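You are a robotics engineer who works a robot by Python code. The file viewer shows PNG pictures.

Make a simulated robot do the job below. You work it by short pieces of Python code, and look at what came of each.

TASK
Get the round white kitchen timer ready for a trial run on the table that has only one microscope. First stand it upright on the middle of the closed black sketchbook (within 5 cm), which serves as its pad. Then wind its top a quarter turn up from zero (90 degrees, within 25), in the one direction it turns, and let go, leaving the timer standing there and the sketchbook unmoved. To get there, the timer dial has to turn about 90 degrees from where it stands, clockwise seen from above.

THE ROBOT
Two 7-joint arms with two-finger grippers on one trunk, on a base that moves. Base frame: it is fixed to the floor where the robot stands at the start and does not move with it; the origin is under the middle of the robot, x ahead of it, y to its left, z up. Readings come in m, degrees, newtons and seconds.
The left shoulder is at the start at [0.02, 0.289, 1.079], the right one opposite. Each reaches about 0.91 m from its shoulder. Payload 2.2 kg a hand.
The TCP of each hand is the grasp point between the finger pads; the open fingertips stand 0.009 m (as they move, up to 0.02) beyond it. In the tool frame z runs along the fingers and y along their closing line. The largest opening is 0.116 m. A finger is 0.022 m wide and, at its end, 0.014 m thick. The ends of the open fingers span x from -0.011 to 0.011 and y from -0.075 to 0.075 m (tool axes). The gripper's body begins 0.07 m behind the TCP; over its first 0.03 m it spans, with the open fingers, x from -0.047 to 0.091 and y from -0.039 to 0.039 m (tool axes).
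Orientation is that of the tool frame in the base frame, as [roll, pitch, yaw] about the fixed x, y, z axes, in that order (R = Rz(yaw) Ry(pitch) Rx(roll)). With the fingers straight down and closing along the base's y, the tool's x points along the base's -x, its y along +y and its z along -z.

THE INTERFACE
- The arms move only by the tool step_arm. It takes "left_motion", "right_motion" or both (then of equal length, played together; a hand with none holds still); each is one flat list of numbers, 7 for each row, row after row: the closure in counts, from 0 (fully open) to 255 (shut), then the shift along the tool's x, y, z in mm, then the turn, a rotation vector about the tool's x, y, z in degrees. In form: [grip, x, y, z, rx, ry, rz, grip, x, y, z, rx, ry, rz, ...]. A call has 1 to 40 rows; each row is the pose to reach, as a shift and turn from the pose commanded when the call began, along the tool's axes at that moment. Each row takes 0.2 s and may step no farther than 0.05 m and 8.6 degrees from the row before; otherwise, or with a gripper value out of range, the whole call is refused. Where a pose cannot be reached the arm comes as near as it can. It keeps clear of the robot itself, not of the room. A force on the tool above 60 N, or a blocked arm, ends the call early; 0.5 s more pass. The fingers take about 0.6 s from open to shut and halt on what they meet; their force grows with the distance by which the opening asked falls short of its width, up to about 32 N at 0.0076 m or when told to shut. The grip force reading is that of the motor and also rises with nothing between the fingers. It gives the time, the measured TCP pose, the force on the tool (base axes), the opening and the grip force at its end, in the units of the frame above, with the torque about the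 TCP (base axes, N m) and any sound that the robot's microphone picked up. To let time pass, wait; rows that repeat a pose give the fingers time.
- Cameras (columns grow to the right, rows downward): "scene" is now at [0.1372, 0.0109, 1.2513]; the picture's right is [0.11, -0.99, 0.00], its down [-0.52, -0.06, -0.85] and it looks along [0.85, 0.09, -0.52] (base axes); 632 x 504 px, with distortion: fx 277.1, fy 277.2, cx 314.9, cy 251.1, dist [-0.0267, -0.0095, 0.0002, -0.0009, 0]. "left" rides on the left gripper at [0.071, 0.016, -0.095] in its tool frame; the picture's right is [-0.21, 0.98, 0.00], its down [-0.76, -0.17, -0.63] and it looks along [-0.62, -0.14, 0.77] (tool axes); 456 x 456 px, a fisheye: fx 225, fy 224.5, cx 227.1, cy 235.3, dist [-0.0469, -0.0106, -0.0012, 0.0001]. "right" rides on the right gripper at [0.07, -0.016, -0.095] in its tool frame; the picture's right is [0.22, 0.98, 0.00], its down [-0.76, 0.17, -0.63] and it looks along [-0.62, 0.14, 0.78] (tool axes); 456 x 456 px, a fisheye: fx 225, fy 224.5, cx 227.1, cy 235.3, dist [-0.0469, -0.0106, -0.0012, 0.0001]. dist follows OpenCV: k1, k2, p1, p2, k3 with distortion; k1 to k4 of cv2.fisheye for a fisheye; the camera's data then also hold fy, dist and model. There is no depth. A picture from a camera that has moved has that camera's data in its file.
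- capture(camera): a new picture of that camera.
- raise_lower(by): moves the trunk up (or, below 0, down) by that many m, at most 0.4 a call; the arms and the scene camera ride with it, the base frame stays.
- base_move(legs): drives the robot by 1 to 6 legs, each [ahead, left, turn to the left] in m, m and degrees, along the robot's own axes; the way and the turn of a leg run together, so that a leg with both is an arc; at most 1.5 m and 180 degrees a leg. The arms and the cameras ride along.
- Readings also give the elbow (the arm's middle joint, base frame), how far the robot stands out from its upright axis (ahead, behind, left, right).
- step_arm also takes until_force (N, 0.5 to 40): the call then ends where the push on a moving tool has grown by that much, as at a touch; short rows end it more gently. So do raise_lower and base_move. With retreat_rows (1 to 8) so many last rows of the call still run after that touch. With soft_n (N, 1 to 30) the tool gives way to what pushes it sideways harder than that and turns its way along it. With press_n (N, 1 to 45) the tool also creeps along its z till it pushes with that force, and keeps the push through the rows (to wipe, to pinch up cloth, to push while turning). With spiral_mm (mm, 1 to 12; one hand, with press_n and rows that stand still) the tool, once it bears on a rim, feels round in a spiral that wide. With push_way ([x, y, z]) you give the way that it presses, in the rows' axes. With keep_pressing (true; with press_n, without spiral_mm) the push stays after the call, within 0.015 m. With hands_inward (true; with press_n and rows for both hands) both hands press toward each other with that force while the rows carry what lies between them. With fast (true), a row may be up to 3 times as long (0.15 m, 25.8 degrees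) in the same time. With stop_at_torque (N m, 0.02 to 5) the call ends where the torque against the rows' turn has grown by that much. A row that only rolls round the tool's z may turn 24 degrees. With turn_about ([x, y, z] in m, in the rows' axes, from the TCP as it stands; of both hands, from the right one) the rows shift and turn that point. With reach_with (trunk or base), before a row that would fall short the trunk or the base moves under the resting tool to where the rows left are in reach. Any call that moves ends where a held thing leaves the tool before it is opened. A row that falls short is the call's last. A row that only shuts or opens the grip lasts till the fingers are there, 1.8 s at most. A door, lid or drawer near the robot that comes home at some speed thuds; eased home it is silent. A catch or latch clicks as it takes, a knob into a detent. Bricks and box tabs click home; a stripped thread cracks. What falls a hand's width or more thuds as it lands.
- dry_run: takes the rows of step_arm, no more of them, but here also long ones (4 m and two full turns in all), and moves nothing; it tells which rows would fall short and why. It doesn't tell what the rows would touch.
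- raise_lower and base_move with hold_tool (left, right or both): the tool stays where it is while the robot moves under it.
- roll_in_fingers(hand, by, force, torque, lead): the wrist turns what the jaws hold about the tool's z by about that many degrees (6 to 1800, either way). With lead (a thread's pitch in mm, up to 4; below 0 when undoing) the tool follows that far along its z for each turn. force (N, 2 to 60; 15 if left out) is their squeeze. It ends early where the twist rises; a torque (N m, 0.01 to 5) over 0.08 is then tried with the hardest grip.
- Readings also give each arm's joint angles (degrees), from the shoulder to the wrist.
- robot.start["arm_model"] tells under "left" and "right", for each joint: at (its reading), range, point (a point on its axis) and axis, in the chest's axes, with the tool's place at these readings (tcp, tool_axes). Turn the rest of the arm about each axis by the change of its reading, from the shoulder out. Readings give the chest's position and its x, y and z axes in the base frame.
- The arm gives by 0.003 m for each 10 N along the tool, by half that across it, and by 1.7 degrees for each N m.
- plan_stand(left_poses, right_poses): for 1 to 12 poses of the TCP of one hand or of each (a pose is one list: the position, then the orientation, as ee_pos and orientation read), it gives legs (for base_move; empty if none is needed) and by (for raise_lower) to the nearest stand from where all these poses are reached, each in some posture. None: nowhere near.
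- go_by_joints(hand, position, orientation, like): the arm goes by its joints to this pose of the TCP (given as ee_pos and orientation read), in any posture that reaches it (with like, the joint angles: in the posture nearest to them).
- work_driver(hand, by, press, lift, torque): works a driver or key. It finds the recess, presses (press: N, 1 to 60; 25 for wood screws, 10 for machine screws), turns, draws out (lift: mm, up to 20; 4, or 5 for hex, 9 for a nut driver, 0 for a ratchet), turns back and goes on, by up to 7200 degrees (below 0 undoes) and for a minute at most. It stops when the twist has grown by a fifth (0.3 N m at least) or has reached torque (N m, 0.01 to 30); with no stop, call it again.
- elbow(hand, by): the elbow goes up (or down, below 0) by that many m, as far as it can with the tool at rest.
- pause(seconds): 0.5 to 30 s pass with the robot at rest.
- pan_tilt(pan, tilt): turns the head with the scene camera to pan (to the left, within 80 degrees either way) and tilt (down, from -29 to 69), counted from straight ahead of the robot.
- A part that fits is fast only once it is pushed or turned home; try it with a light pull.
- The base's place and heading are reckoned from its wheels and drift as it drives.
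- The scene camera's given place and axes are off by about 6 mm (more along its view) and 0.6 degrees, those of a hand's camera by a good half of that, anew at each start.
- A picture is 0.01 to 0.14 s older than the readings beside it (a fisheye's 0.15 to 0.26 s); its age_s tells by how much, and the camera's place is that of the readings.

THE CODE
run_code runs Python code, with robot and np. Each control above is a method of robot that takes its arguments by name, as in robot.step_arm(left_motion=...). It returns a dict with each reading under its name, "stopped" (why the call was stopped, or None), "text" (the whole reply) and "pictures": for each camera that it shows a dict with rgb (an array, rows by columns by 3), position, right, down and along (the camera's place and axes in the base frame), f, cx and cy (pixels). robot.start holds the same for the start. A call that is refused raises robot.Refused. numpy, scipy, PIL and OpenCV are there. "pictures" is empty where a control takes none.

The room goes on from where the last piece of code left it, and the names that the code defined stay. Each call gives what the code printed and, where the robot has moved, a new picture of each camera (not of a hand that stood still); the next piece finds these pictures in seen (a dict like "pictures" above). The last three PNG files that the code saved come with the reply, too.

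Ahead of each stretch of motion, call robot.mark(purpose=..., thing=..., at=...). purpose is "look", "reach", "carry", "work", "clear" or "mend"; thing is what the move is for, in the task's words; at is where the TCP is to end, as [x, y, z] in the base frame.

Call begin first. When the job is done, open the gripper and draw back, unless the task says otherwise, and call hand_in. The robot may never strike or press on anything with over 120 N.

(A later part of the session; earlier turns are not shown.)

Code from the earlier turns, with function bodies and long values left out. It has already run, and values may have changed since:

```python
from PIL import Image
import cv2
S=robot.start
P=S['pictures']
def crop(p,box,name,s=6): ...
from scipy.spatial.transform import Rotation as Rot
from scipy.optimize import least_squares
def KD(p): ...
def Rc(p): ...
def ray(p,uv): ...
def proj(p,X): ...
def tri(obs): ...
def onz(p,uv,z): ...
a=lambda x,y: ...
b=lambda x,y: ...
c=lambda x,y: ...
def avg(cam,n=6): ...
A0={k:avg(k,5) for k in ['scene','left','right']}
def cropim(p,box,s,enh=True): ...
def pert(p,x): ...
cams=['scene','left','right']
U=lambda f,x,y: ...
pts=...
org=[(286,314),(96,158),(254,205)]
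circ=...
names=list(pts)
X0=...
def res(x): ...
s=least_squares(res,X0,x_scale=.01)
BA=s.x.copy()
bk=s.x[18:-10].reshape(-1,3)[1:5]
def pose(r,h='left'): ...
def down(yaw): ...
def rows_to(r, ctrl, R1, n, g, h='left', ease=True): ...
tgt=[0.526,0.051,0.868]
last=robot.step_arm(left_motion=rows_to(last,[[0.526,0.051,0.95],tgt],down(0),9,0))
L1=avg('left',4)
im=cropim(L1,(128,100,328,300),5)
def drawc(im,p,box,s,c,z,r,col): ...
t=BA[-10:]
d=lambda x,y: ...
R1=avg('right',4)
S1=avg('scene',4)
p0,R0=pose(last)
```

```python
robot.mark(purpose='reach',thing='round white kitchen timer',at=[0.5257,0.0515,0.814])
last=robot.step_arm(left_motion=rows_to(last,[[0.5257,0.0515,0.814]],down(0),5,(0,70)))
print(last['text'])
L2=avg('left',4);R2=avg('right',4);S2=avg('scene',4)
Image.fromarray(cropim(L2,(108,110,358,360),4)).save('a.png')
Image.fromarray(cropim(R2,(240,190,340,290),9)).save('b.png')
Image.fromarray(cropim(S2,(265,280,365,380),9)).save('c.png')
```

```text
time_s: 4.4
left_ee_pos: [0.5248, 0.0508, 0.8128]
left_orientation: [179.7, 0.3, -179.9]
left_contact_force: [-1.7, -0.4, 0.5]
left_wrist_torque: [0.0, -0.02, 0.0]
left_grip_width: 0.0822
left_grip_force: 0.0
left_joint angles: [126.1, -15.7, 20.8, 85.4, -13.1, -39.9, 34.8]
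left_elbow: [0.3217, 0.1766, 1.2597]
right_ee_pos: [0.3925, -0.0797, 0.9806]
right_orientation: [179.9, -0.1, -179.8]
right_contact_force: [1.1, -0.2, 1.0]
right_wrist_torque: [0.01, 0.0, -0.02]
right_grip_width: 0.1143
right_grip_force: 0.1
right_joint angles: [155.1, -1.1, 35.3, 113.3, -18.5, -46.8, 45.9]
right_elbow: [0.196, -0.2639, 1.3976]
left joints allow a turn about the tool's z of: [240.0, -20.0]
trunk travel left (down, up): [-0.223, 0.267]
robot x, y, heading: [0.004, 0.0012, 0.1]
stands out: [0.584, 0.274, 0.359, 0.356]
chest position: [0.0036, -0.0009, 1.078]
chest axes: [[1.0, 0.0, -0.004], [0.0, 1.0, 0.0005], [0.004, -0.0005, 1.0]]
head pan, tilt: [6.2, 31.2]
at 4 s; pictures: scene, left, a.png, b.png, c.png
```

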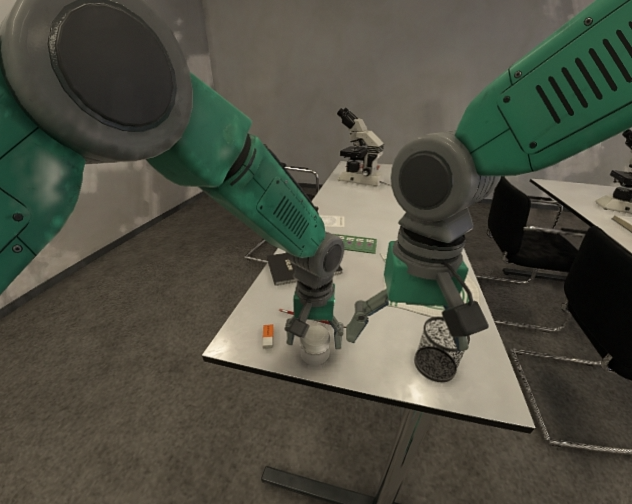

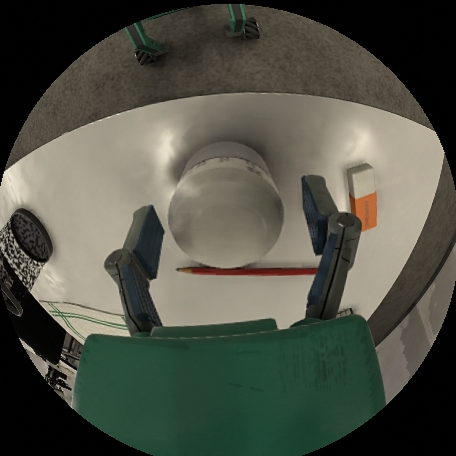

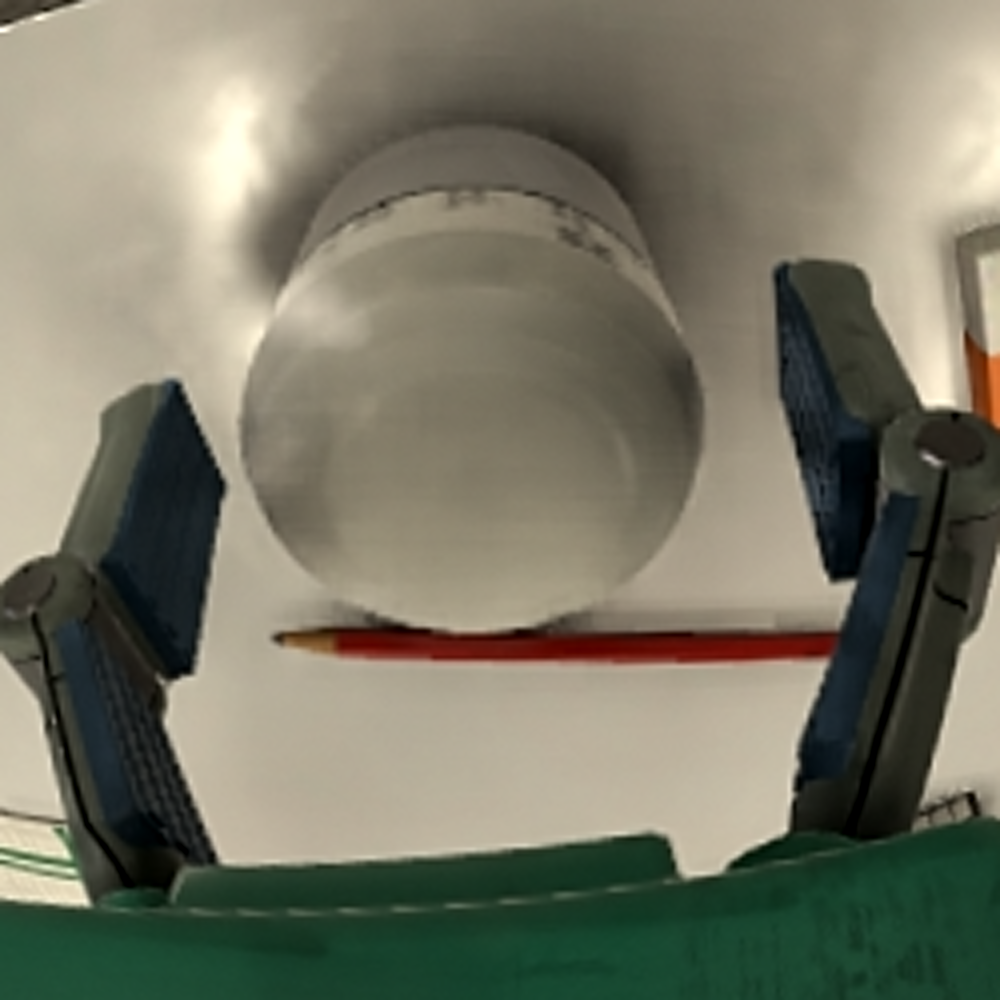

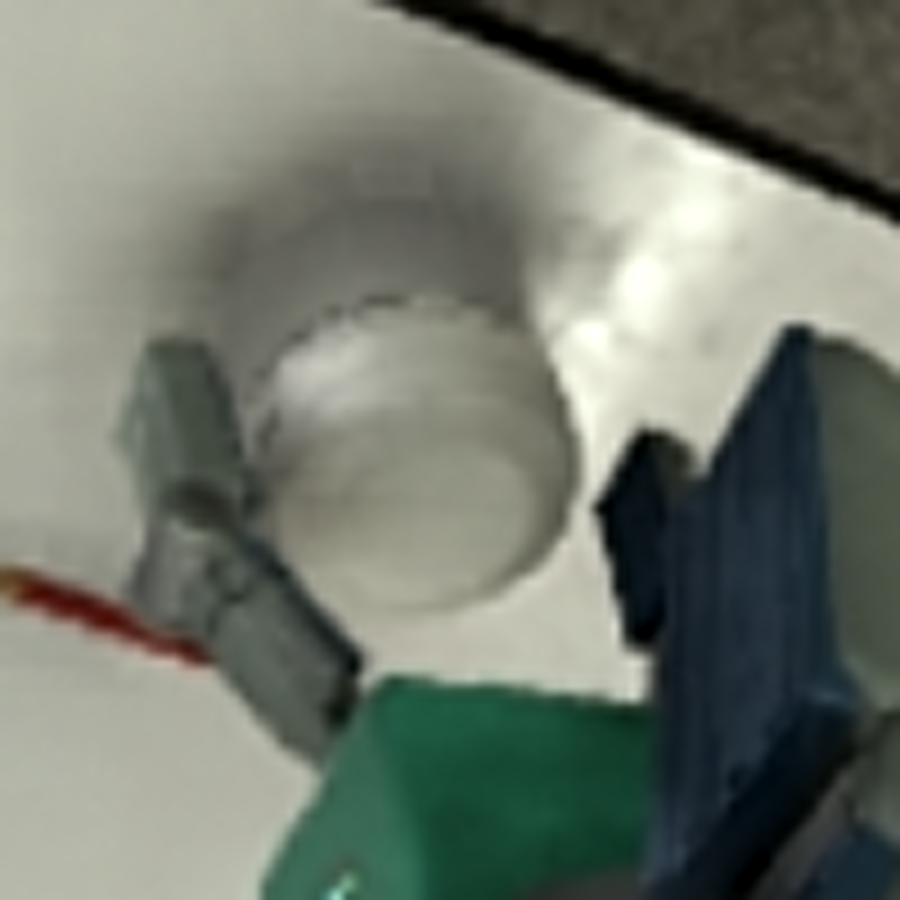

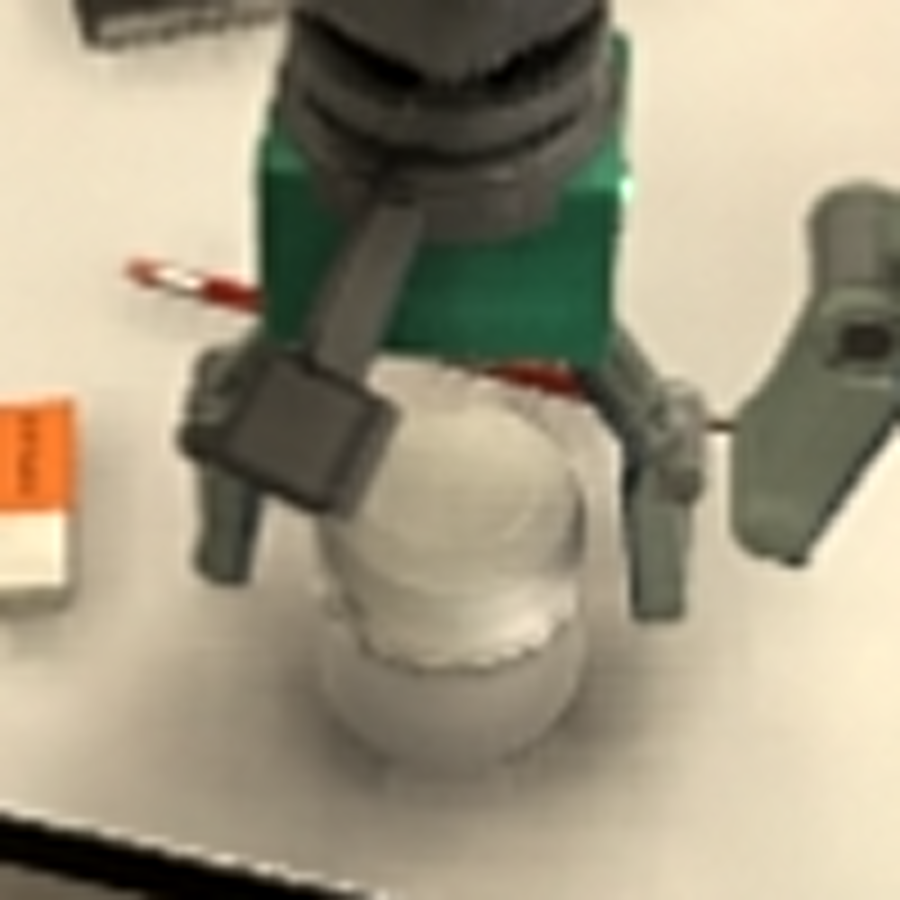

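```python
def fix(p,k):
    i=cams.index(k);x=BA[6*i:6*i+6];M=Rc(p)@Rc(P[k]).T
    return pert(p,np.r_[M@x[:3],M@x[3:]])
for F in (lambda p,k:p, fix):
    l=lambda x,y:(F(L2,'left'),(108+x/4-.5,110+y/4-.5))
    r_=lambda x,y:(F(R2,'right'),(240+x/9-.5,190+y/9-.5))
    s_=lambda x,y:(F(S2,'scene'),(265+x/9-.5,280+y/9-.5))
    A_=tri([l(172,380),r_(205,345),s_(634,618)]);B_=tri([l(778,265),r_(645,432),s_(249,583)]);print(A_,B_)
    z=(A_[0][2]+B_[0][2])/2
    print([onz(*l(*uv),z).round(4) for uv in [(172,380),(226,485),(778,265),(778,385)]])
    for n,z,ll in [('sh',.818,[(480,286),(480,632),(330,590),(620,590)]),('wide',.806,[(241,430),(705,420),(480,230),(300,290),(650,300)]),('seam',.794,[(480,188),(380,205),(320,245),(570,205),(635,255)])]:
        Q=np.array([onz(*l(*uv),z)[:2] for uv in ll])
        f=least_squares(lambda x:np.linalg.norm(Q-x[:2],axis=1)-x[2],[.526,.05,.03]);print(n,f.x.round(4))
    print('digit',tri([l(580,238),(F(L1,'left'),d(587,215)),(F(P['left'],'left'),(96+465/15-.5,158+248/15-.5)),(F(P['scene'],'scene'),(286+280/15-.5,314+505/15-.5))]))
    print('pencil tip',tri([l(272,638),(F(L1,'left'),d(285,681)),(F(P['scene'],'scene'),U(a,645,645)),(F(P['right'],'right'),U(c,205,433))]))
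```

```text
(array([0.5143, 0.0072, 0.7938]), [0.0032, 0.0045, 0.0033]) (array([0.5164, 0.0985, 0.7914]), [0.0037, 0.0042, 0.0005])
[array([0.5114, 0.0065, 0.7926]), array([0.5329, 0.0073, 0.7926]), array([0.5119, 0.0991, 0.7926]), array([0.5328, 0.0982, 0.7926])]
sh [0.5225 0.0521 0.0277]
wide [0.5253 0.051  0.0326]
seam [0.522  0.0519 0.0307]
digit (array([0.4987, 0.071 , 0.8058]), [0.0013, 0.0011, 0.0003, 0.001])
pencil tip (array([ 0.6062, -0.0172,  0.7606]), [0.0026, 0.0008, 0.0034, 0.0034])
(array([0.5123, 0.0077, 0.7973]), [0.0009, 0.0009, 0.0008]) (array([0.5098, 0.0945, 0.8018]), [0.0006, 0.0008, 0.0004])
[array([0.5102, 0.009 , 0.7996]), array([0.5301, 0.0099, 0.7996]), array([0.5104, 0.0947, 0.7996]), array([0.5296, 0.094 , 0.7996])]
sh [0.5242 0.0505 0.0272]
wide [0.5271 0.0494 0.0321]
seam [0.524  0.0503 0.0302]
digit (array([0.5016, 0.0691, 0.8049]), [0.0016, 0.0011, 0.0004, 0.0012])
pencil tip (array([ 0.6032, -0.0165,  0.7647]), [0.002, 0.0022, 0.0003, 0.0005])
at 4 s; pictures: none, as the robot has not moved
```

```python
def pertc(p,x):
    R=Rc(p);return pert(p,np.r_[R@x[:3],R@x[3:]])
V={'s0':(P['scene'],0),'l0':(P['left'],1),'r0':(P['right'],2),'l1':(L1,1),'l2':(L2,1),'r2':(R2,2),'s2':(S2,0),'r1':(R1,2)}
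k0=['s0','l0','r0']
l2=lambda x,y:(108+x/4-.5,110+y/4-.5); r2=lambda x,y:(240+x/9-.5,190+y/9-.5); s2=lambda x,y:(265+x/9-.5,280+y/9-.5)
PT={n:{k0[i]:uv for i,uv in o.items()} for n,o in pts.items()}
PT['pe']['l1']=(300+176/6-.5,100+838/6-.5);PT['tL']['l1']=(300+709/6-.5,100+141/6-.5);PT['tL']['r1']=(230+890/6-.5,180+326/6-.5)
PT['pt']={'l2':l2(272,638),'l1':d(285,681),'r0':U(c,205,433)}
CI={n:{k0[i]:[(org[i][0]+u/15-.5,org[i][1]+v/15-.5) for u,v in l_] for i,l_ in o.items()} for n,o in circ.items()}
for n,l_ in [('top',[(367,435),(637,430),(510,550),(600,350),(400,355)]),('sh',[(500,243),(620,277),(690,390),(500,590),(380,545),(640,528),(385,280)]),('seam',[(500,181),(400,207),(590,203),(370,226)]),('bot',[(500,140),(600,172),(400,172),(645,222)])]: CI[n]['l1']=[d(*uv) for uv in l_]
CI['sh']['l2']=[l2(*uv) for uv in [(480,286),(480,632),(330,590),(620,590)]]
CI['seam']['l2']=[l2(*uv) for uv in [(480,188),(380,205),(320,245),(570,205),(635,255)]]
CI['bot']['l2']=[l2(*uv) for uv in [(480,123),(380,148),(570,153),(620,200),(330,195)]]
CI['top']['l2']=[l2(*uv) for uv in [(635,480),(590,390),(328,480)]]
CI['seam']['s2']=[s2(*uv) for uv in [(370,645),(440,670),(520,657)]];CI['bot']['s2']=[s2(*uv) for uv in [(450,768),(350,730),(550,730)]]
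FG={-1:{'l2':l2(172,380),'r2':r2(205,345),'s2':s2(634,618)},1:{'l2':l2(778,265),'r2':r2(645,432),'s2':s2(249,583)}}
FG2={-1:{'l2':l2(226,485)},1:{'l2':l2(778,385),'r2':r2(598,510)}}
nm=list(PT);p2,Rr2=pose(last)
X0=np.concatenate([np.zeros(18)]+[tri([(V[k][0],uv) for k,uv in PT[n].items()])[0] for n in nm]+[[.043,.016,.0105],BA[-10:]])
def res2(x):
    C={k:pertc(p,x[6*i:6*i+6]) for k,(p,i) in V.items()};r=[]
    for i,s in enumerate([1,.6,.6]): r+=list(x[6*i:6*i+3]/(np.array([.003,.003,.005])*s))+list(x[6*i+3:6*i+6]/np.radians(.4*s))
    for j,n in enumerate(nm):
        for k,uv in PT[n].items(): r+=list((proj(C[k],x[18+3*j:21+3*j])[0]-uv)/.7)
    t=x[-10:];fy,fz,fx=x[-13:-10]
    for sx,G in((1,FG),(-1,FG2)):
        for sg,o in G.items():
            for k,uv in o.items(): r+=list((proj(C[k],p2+Rr2.apply([sx*fx,sg*fy,fz]))[0]-uv)/.8)
    for j,n in enumerate(CI):
        for k,l_ in CI[n].items():
            for uv in l_:
                X=onz(C[k],uv,t[2+2*j]);r.append((np.linalg.norm(X[:2]-t[:2])-t[3+2*j])/(.0005 if k in('l1','l2') else .001))
    z=lambda n:x[20+3*nm.index(n)]
    r+=[(z('tL')-z('tR'))/.001,(z('NL')-z('NR'))/.001,(z('FL')-z('NR'))/.001,(z('FR')-z('NR'))/.001,(z('pe')-.0035-z('tL'))/.001,(z('pt')-.0035-z('tL'))/.001]
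    return np.array(r)
s=least_squares(res2,X0,x_scale=.01,loss='soft_l1');print(s.cost,len(s.fun));B2=s.x
print(s.x[:18].reshape(3,6).round(4));print(dict(zip(nm,s.x[18:-13].reshape(-1,3).round(4))));print(s.x[-13:].round(4))
print('book',s.x[18:-13].reshape(-1,3)[1:5].mean(0))
```

```text
77.15761530905722 197
[[ 0.0014 -0.0027 -0.0018 -0.0062  0.0023 -0.0033]
 [-0.0018  0.001   0.0082  0.0078  0.0073 -0.0099]
 [-0.0003 -0.0023 -0.0003  0.007   0.003  -0.0015]]
{'pe': array([0.6488, 0.1554, 0.756 ]), 'NL': array([0.7535, 0.1911, 0.7573]), 'NR': array([ 0.8358, -0.0024,  0.7574]), 'FL': array([0.8866, 0.2495, 0.7575]), 'FR': array([0.9713, 0.0545, 0.7574]), 'tL': array([0.4962, 0.2904, 0.7521]), 'tR': array([ 0.4107, -0.3486,  0.7518]), 'er': array([0.5917, 0.1572, 0.761 ]), 'pt': array([ 0.6078, -0.0178,  0.7553])}
[0.0446 0.0227 0.0102 0.5292 0.0501 0.8145 0.0192 0.8102 0.0278 0.7868
 0.0314 0.7542 0.0315]
book [0.86179117 0.12317538 0.75739514]
at 4 s; pictures: none, as the robot has not moved
```

```python
robot.mark(purpose='reach',thing='round white kitchen timer',at=[0.528,0.0503,0.814])
rw=rows_to(last,[[0.528,0.0503,0.814]],down(0),2,(70,100))
rw+= [150.]+rw[-6:]+[255.]+rw[-6:]
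last=robot.step_arm(left_motion=rw)
print(last['text']);grasp=last
L3=avg('left',4);R3=avg('right',4);S3=avg('scene',4)
Image.fromarray(cropim(L3,(108,110,358,360),4)).save('a.png')
Image.fromarray(cropim(R3,(240,190,340,290),9)).save('b.png')
Image.fromarray(cropim(S3,(265,280,365,380),9)).save('c.png')
```

```text
time_s: 6.4
left_ee_pos: [0.5292, 0.0495, 0.815]
left_orientation: [-179.8, 0.1, 180.0]
left_contact_force: [0.4, 0.0, -0.2]
left_mean force: [0.0, -0.31, -0.07]
left_wrist_torque: [0.0, -0.01, 0.02]
left_grip_width: 0.0583
left_grip_force: 32.1
left_joint angles: [125.7, -15.3, 21.0, 84.5, -13.0, -40.6, 34.3]
left_elbow: [0.3158, 0.1822, 1.2578]
right_ee_pos: [0.3926, -0.0797, 0.9805]
right_orientation: [179.9, -0.1, -179.8]
right_contact_force: [1.0, 0.7, -1.2]
right_mean force: [0.13, -0.07, 0.37]
right_wrist_torque: [0.0, 0.02, -0.01]
right_grip_width: 0.1143
right_grip_force: 0.1
right_joint angles: [155.1, -1.0, 35.4, 113.3, -18.5, -46.8, 45.9]
right_elbow: [0.196, -0.2639, 1.3976]
left joints allow a turn about the tool's z of: [240.0, -20.0]
trunk travel left (down, up): [-0.223, 0.267]
robot x, y, heading: [0.004, 0.0012, 0.1]
stands out: [0.588, 0.274, 0.358, 0.356]
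chest position: [0.0038, -0.001, 1.078]
chest axes: [[1.0, 0.0, -0.0042], [0.0, 1.0, 0.0005], [0.0042, -0.0005, 1.0]]
head pan, tilt: [6.2, 31.2]
at 6 s; pictures: scene, left, a.png, b.png, c.png
```

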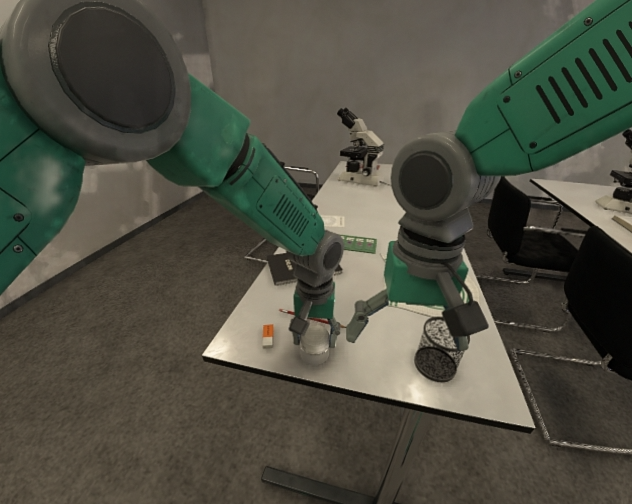

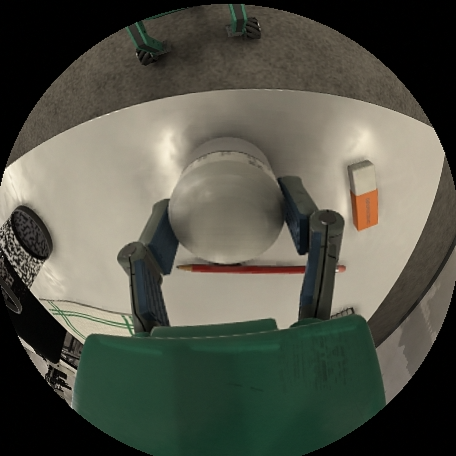

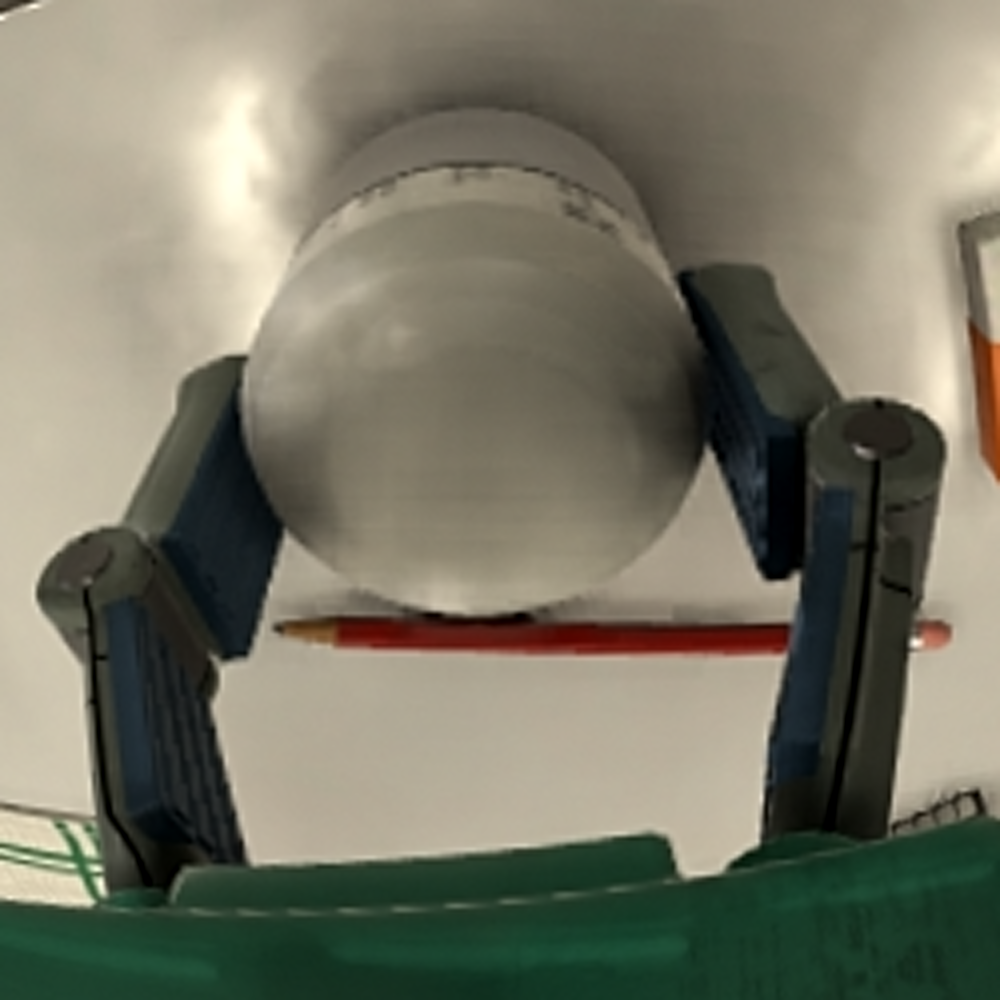

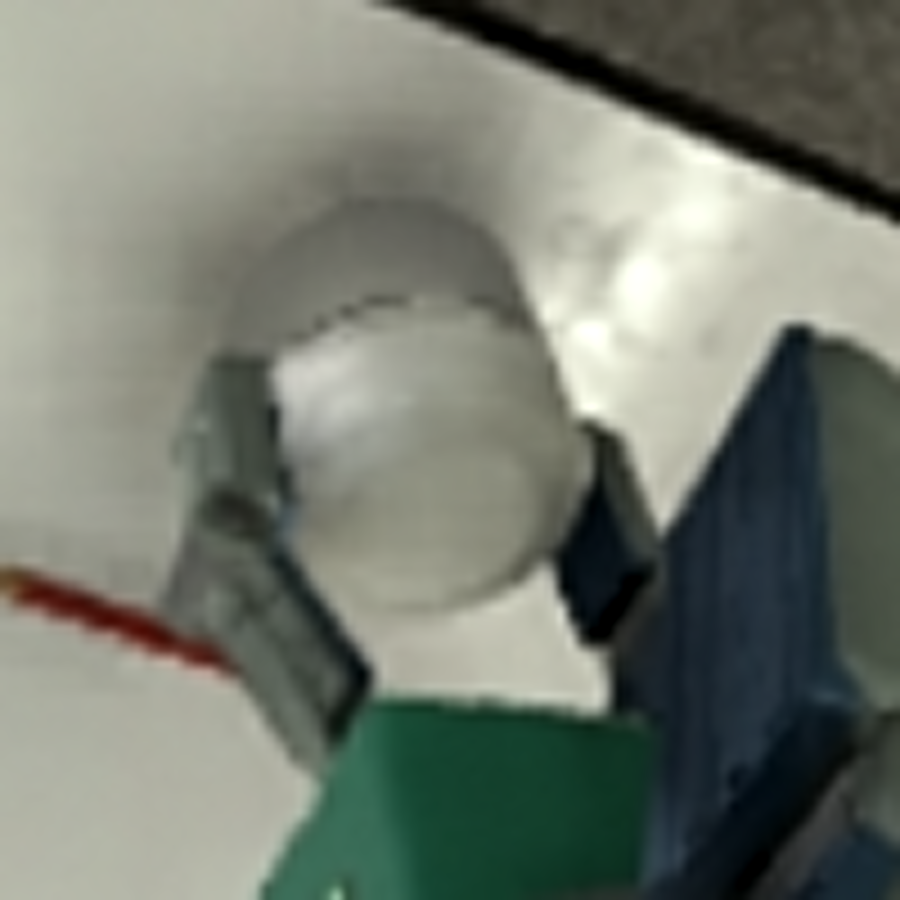

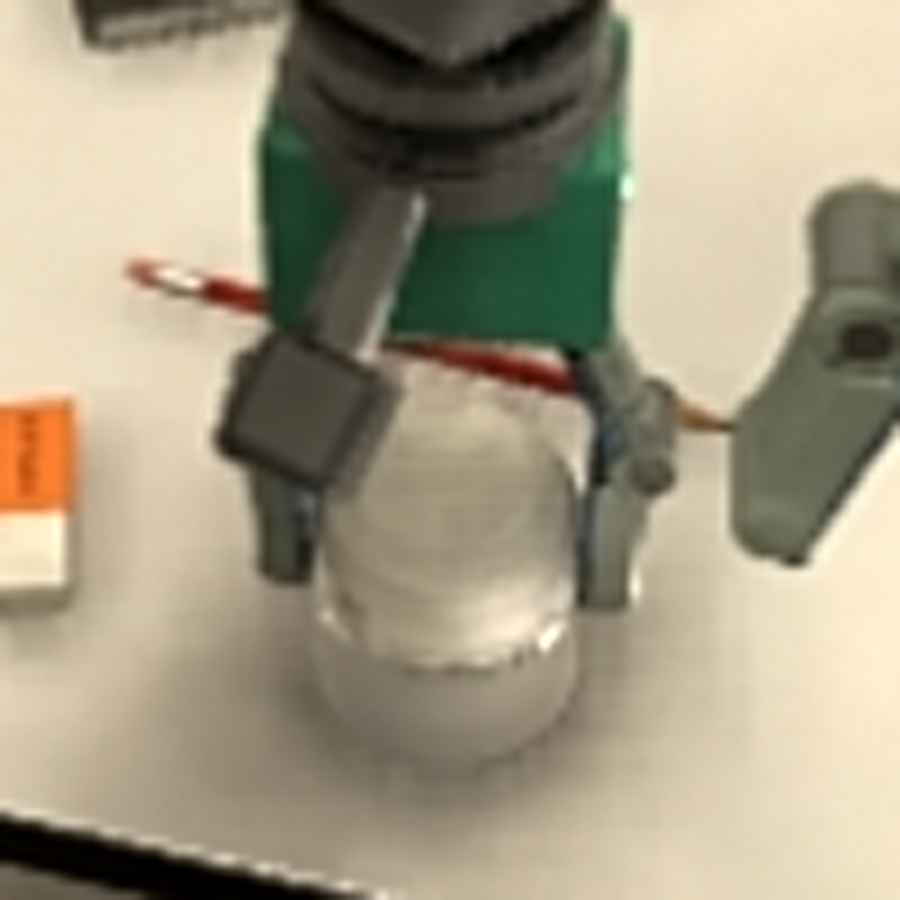

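```python
def cal(p,k): 
    i=cams.index(k);return pertc(p,B2[6*i:6*i+6])
def unwrap(p,c,z0,z1,r=.0312,a0=0,a1=360,W=1440,H=160):
    th=np.radians(np.linspace(a0,a1,W));z=np.linspace(z1,z0,H);T,Z=np.meshgrid(th,z)
    X=np.c_[c[0]+r*np.cos(T.ravel()),c[1]+r*np.sin(T.ravel()),Z.ravel()]
    uv=proj(p,X).astype(np.float32).reshape(H,W,2)
    im=cv2.remap(np.asarray(p['rgb'],np.float32),uv[...,0],uv[...,1],cv2.INTER_CUBIC)
    v=(np.array(p['position'])-X);vis=(v[:,0]*np.cos(T.ravel())+v[:,1]*np.sin(T.ravel())>0).reshape(H,W)
    lo,hi=np.percentile(im[vis],[.5,99.5]);im=np.clip((im-lo)/(hi-lo)*255,0,255);im[~vis]=0
    im=im.astype(np.uint8).copy()
    for a_ in range(int(np.ceil(a0/30))*30,int(a1),30): cv2.putText(im,'|%d'%a_,(int((a_-a0)/(a1-a0)*W)-2,H-4),0,.4,(255,60,60),1)
    return im
c0=B2[-10:-8]
Image.fromarray(np.vstack([unwrap(cal(p,k),c0,.765,.808) for p,k in [(A0['scene'],'scene'),(A0['left'],'left'),(A0['right'],'right'),(L1,'left'),(L2,'left'),(L3,'left')]])).save('a.png')
Image.fromarray(np.vstack([unwrap(cal(p,k),c0,.778,.808,a0=100,a1=240,W=1000,H=390) for p,k in [(L2,'left'),(L3,'left')]])).save('b.png')
```

```text
at 6 s; pictures: a.png, b.png
```

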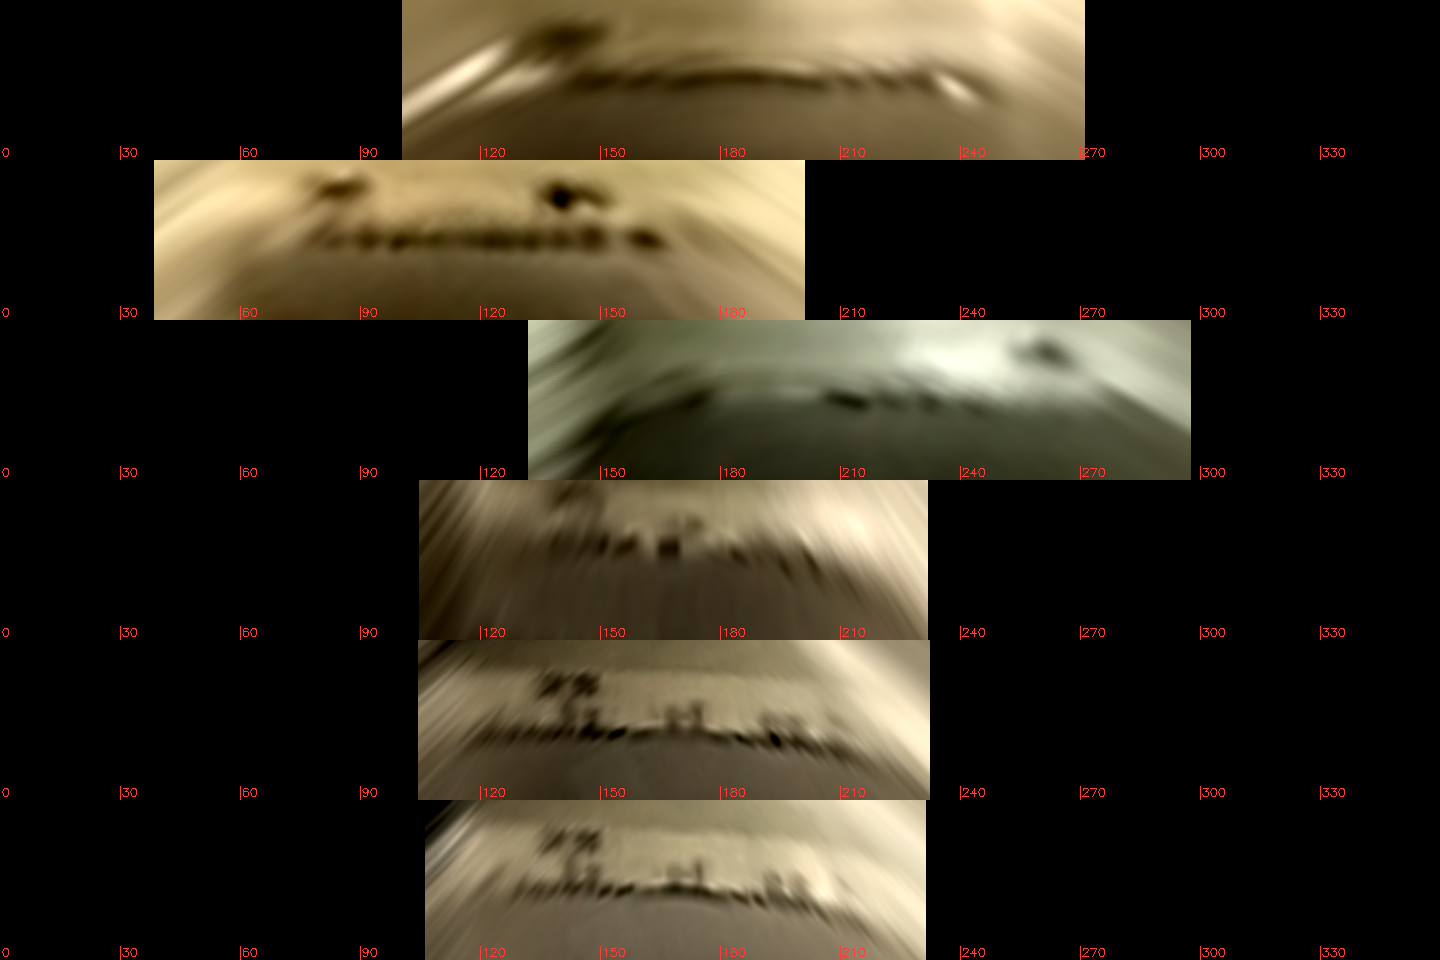

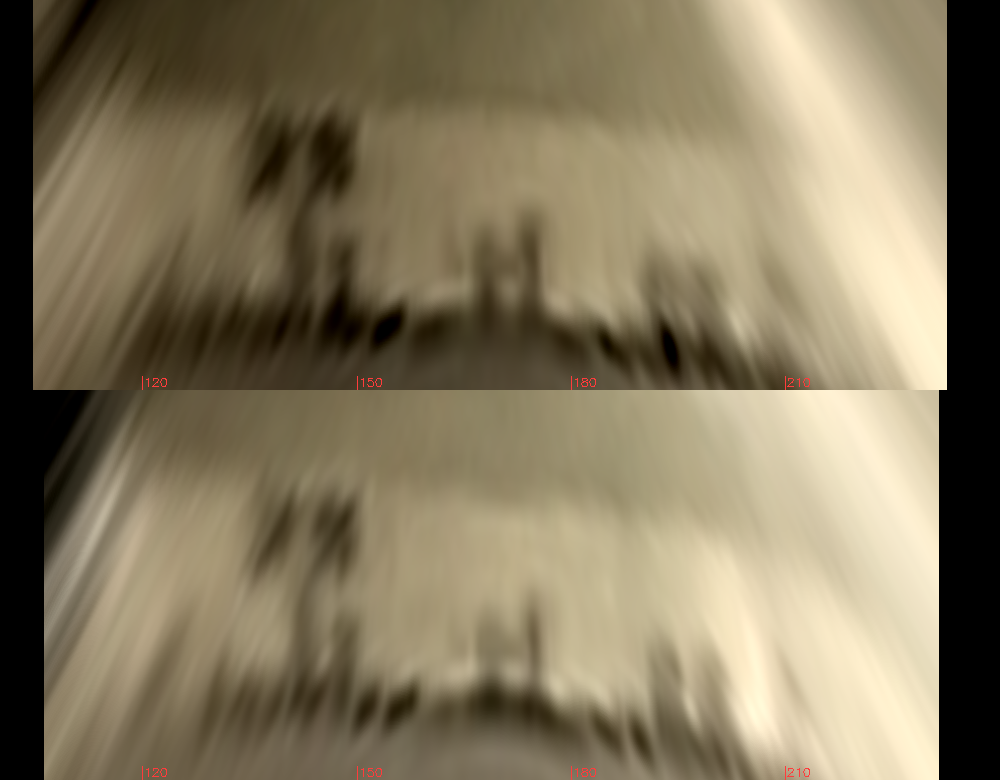

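```python
robot.mark(purpose='carry',thing='round white kitchen timer',at=[0.857,0.122,0.824])
last=robot.step_arm(left_motion=rows_to(last,[[0.529,0.05,0.872],[0.575,0.10,0.875]],down(30),8,255))
print(last['stopped'],last['left_ee_pos'],last['left_grip_width'],last['left_contact_force'])
if last['stopped'] is None and last['left_grip_width']>0.055:
    lift=last
    last=robot.base_move(legs=[[0.145,0.05,-14]])
    print(last['text'])
L4=avg('left',3);S4=avg('scene',3);R4=avg('right',3)
Image.fromarray(cropim(L4,(0,0,456,456),2,False)).save('a.png')
```

```text
None [0.5749, 0.1008, 0.8745] 0.0583 [-0.2, 0.6, -1.2]
time_s: 10.4
left_ee_pos: [0.7324, -0.0075, 0.8737]
left_orientation: [179.7, 0.1, -163.9]
left_contact_force: [0.0, 0.1, -1.6]
left_wrist_torque: [0.0, -0.01, 0.0]
left_grip_width: 0.0583
left_grip_force: 31.1
left_joint angles: [129.2, -13.4, 13.7, 78.2, -3.5, -49.8, 51.1]
left_elbow: [0.4981, 0.1477, 1.2768]
right_ee_pos: [0.5102, -0.1411, 0.981]
right_orientation: [-179.9, -0.1, 166.2]
right_contact_force: [0.1, -0.1, -0.2]
right_wrist_torque: [0.02, 0.02, 0.0]
right_grip_width: 0.1143
right_grip_force: 0.1
right_joint angles: [155.1, -1.0, 35.4, 113.4, -18.5, -46.8, 45.9]
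right_elbow: [0.2767, -0.2756, 1.4006]
trunk travel left (down, up): [-0.223, 0.267]
robot x, y, heading: [0.1514, 0.0303, -13.9]
stands out: [0.632, 0.307, 0.357, 0.356]
chest position: [0.153, 0.0306, 1.0786]
chest axes: [[0.971, -0.2391, -0.004], [0.2391, 0.971, 0.0002], [0.0039, -0.0011, 1.0]]
head pan, tilt: [6.2, 31.2]
at 10 s; pictures: scene, right, left, a.png
```

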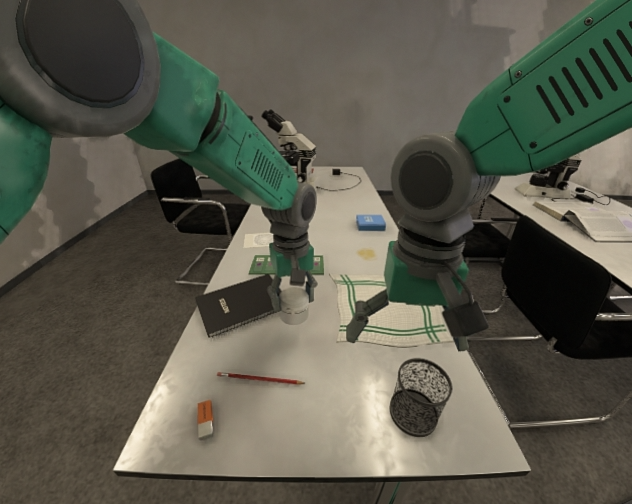

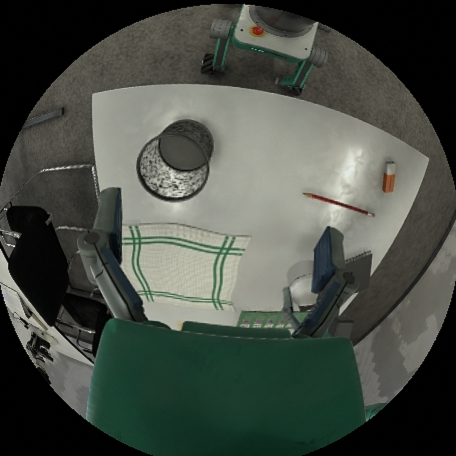

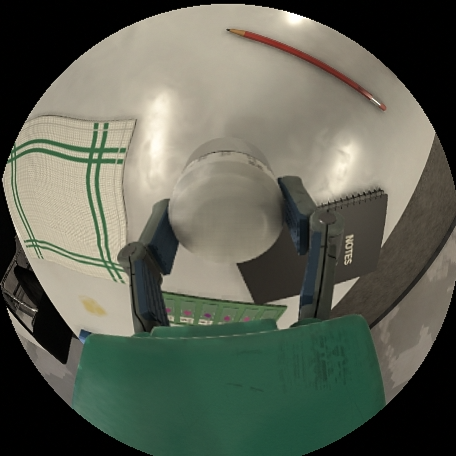

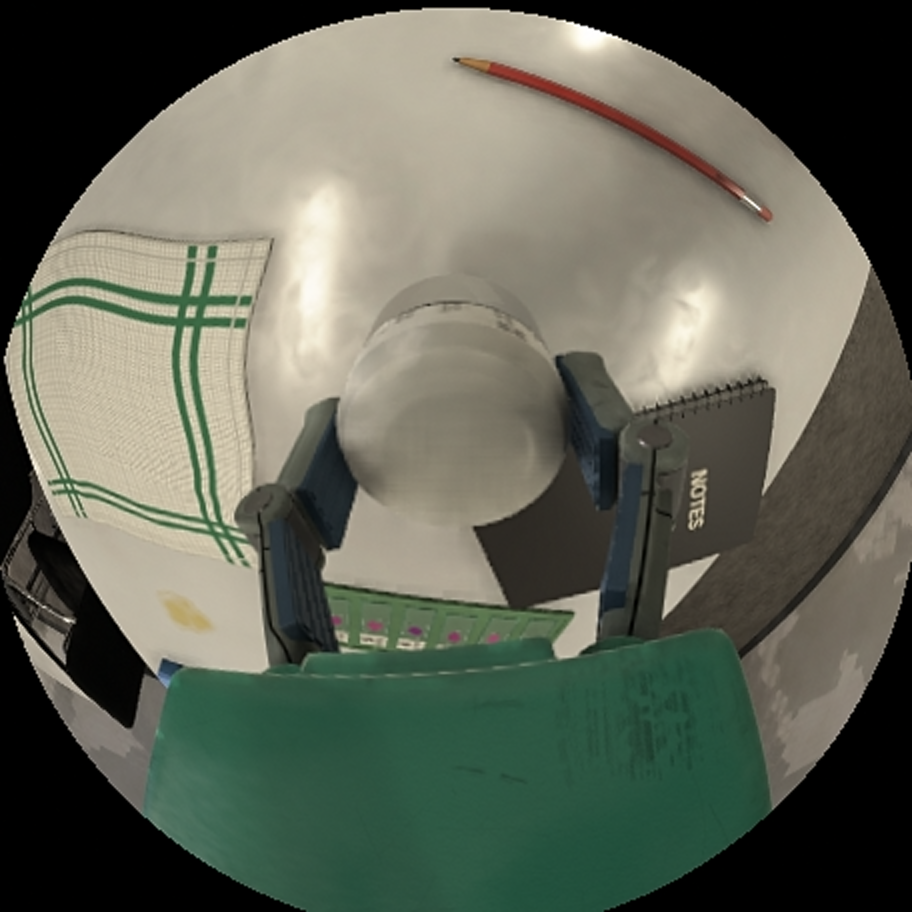

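```python
Lc=cal(L4,'left');Sc=cal(S4,'scene')
print('NL',tri([(Lc,(387.3,193.7)),(Sc,(209,335))]),'FL',tri([(Lc,(375.5,269.5)),(Sc,(194.5,296.5))]),'FR',tri([(Lc,(255,304.5)),(Sc,(268,274))]))
for z in(.757,.763,.77):
    print(z,[onz(Lc,uv,z)[:2].round(3) for uv in[(387.3,193.7),(375.5,269.5),(255,304.5)]],[onz(Sc,uv,z)[:2].round(3) for uv in[(209,335),(194.5,296.5),(268,274)]])
Image.fromarray(cropim(S4,(180,240,340,360),6)).save('a.png')
Image.fromarray(cropim(S4,(232,90,632,260),3)).save('b.png')
rw=rows_to(last,[[0.857,0.122,0.85]],down(105),2,255)+rows_to(last,[[0.857,0.122,0.815]],down(105),1,255)+rows_to(last,[[0.857,0.122,0.815]],down(10),1,255)+rows_to(last,[[0.857,0.122,0.89]],down(10),1,255)
print(robot.dry_run(left_motion=rw)['text'])
```

```text
NL (array([0.7428, 0.1865, 0.7668]), [0.0019, 0.0019]) FL (array([0.879 , 0.2477, 0.7665]), [0.0007, 0.0007]) FR (array([0.9654, 0.0556, 0.7623]), [0.0017, 0.0017])
0.757 [array([0.748, 0.199]), array([0.888, 0.259]), array([0.976, 0.057])] [array([0.75 , 0.189]), array([0.892, 0.253]), array([0.97 , 0.056])]
0.763 [array([0.746, 0.193]), array([0.882, 0.252]), array([0.967, 0.055])] [array([0.744, 0.187]), array([0.885, 0.25 ]), array([0.962, 0.056])]
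0.77 [array([0.743, 0.186]), array([0.874, 0.242]), array([0.957, 0.053])] [array([0.737, 0.184]), array([0.876, 0.246]), array([0.952, 0.055])]
every row is in reach
at 10 s; pictures: scene, a.png, b.png
```

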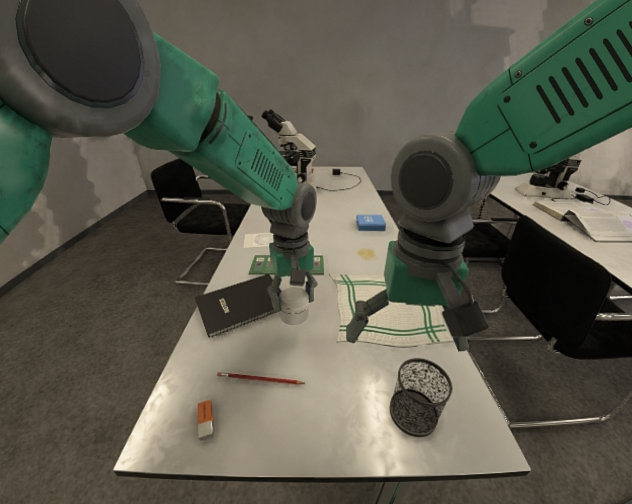

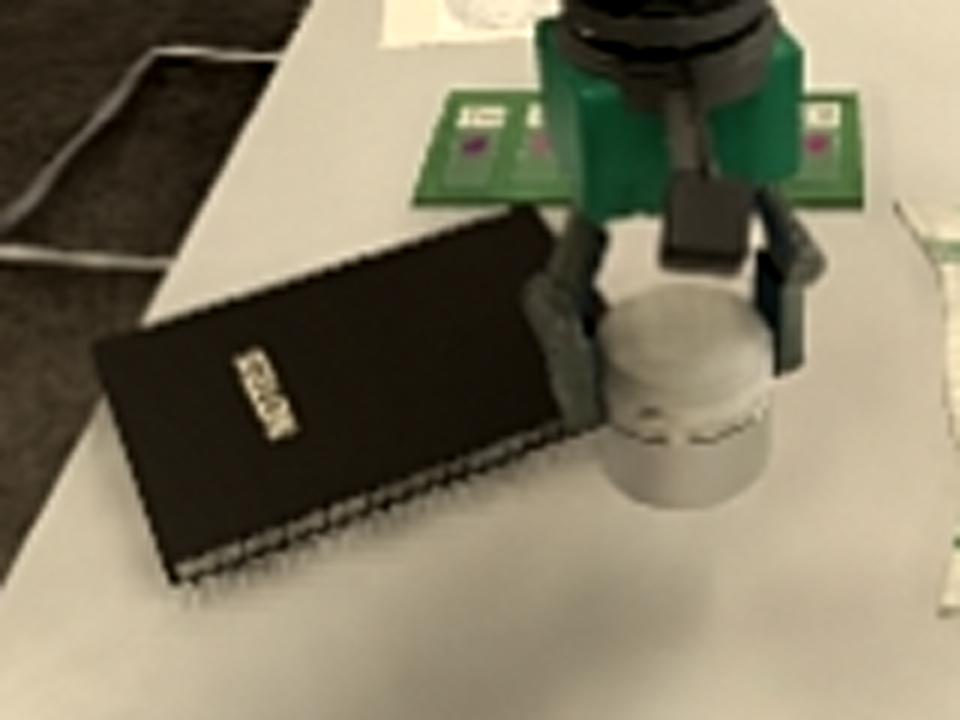

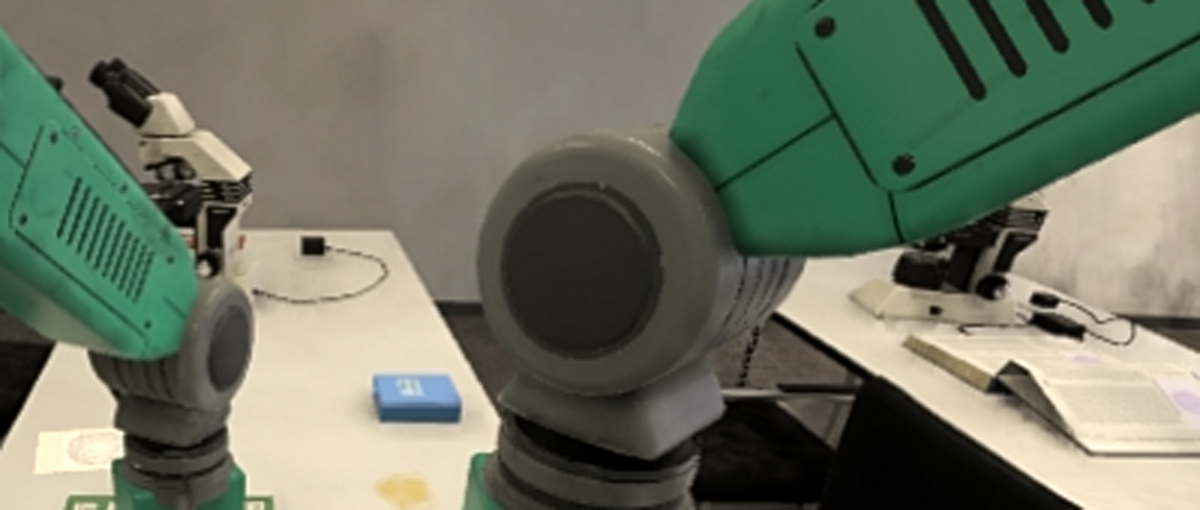

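```python
robot.mark(purpose='carry',thing='round white kitchen timer',at=[0.853,0.121,0.824])
last=robot.step_arm(left_motion=rows_to(last,[[0.81,0.08,0.875],[0.853,0.121,0.872],[0.853,0.121,0.840]],down(105),16,255))
print(last['text'])
L5=avg('left',3);S5=avg('scene',3)
if last['stopped'] is None and np.linalg.norm(np.array(last['left_ee_pos'])-[0.853,0.121,0.84])<.005:
    last=robot.step_arm(left_motion=rows_to(last,[[0.853,0.121,0.814]],down(105),10,255,ease=False),until_force=3)
    print(last['text'])
L6=avg('left',4);S6=avg('scene',4)
Image.fromarray(cropim(L6,(0,0,456,456),2,False)).save('a.png')
Image.fromarray(cropim(S6,(180,240,310,350),8)).save('b.png')
```

```text
time_s: 14.7
left_ee_pos: [0.8517, 0.1198, 0.8406]
left_orientation: [180.0, 0.0, -75.1]
left_contact_force: [-0.8, -0.1, -1.5]
left_wrist_torque: [0.02, -0.01, -0.02]
left_grip_width: 0.0583
left_grip_force: 31.6
left_joint angles: [115.6, -9.7, -11.4, 59.6, 17.3, -57.5, 113.0]
left_elbow: [0.5494, 0.1728, 1.2086]
right_ee_pos: [0.5106, -0.1406, 0.9809]
right_orientation: [-179.8, -0.1, 166.2]
right_contact_force: [0.1, -0.1, 0.0]
right_wrist_torque: [0.04, 0.0, 0.0]
right_grip_width: 0.1143
right_grip_force: 0.1
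right_joint angles: [155.2, -1.0, 35.4, 113.4, -18.5, -46.8, 46.0]
right_elbow: [0.2767, -0.2756, 1.4006]
left joints allow a turn about the tool's z of: [320.0, -70.0]
trunk travel left (down, up): [-0.223, 0.267]
robot x, y, heading: [0.1513, 0.0302, -13.9]
stands out: [0.71, 0.307, 0.355, 0.355]
chest position: [0.1533, 0.0307, 1.0789]
chest axes: [[0.971, -0.2391, -0.0047], [0.2391, 0.971, -0.0006], [0.0046, -0.0006, 1.0]]
head pan, tilt: [6.2, 31.2]
time_s: 16.6
left_ee_pos: [0.8538, 0.1215, 0.8263]
left_orientation: [-179.9, 0.0, -75.1]
left_contact_force: [-0.3, 0.2, -0.3]
left_wrist_torque: [0.01, -0.06, 0.01]
left_grip_width: 0.0583
left_grip_force: 32.0
left_joint angles: [114.1, -9.5, -11.6, 59.0, 17.4, -56.5, 112.9]
left_elbow: [0.5548, 0.1722, 1.1994]
right_ee_pos: [0.5105, -0.1407, 0.9809]
right_orientation: [-179.8, -0.1, 166.2]
right_contact_force: [-0.2, 0.2, -0.1]
right_wrist_torque: [0.01, 0.01, 0.02]
right_grip_width: 0.1143
right_grip_force: 0.1
right_joint angles: [155.2, -1.0, 35.4, 113.4, -18.5, -46.8, 45.9]
right_elbow: [0.2767, -0.2756, 1.4006]
left joints allow a turn about the tool's z of: [320.0, -70.0]
trunk travel left (down, up): [-0.223, 0.267]
robot x, y, heading: [0.1513, 0.0302, -13.9]
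stands out: [0.71, 0.307, 0.355, 0.355]
chest position: [0.153, 0.0306, 1.0789]
chest axes: [[0.971, -0.2391, -0.0044], [0.2391, 0.971, -0.0004], [0.0043, -0.0007, 1.0]]
head pan, tilt: [6.2, 31.2]
stopped in row 7 (left hand): the force on the tool changed by as much as was asked; the commanded pose now lies on the row's line, as far along as the tool got
at 17 s; pictures: scene, left, a.png, b.png
```

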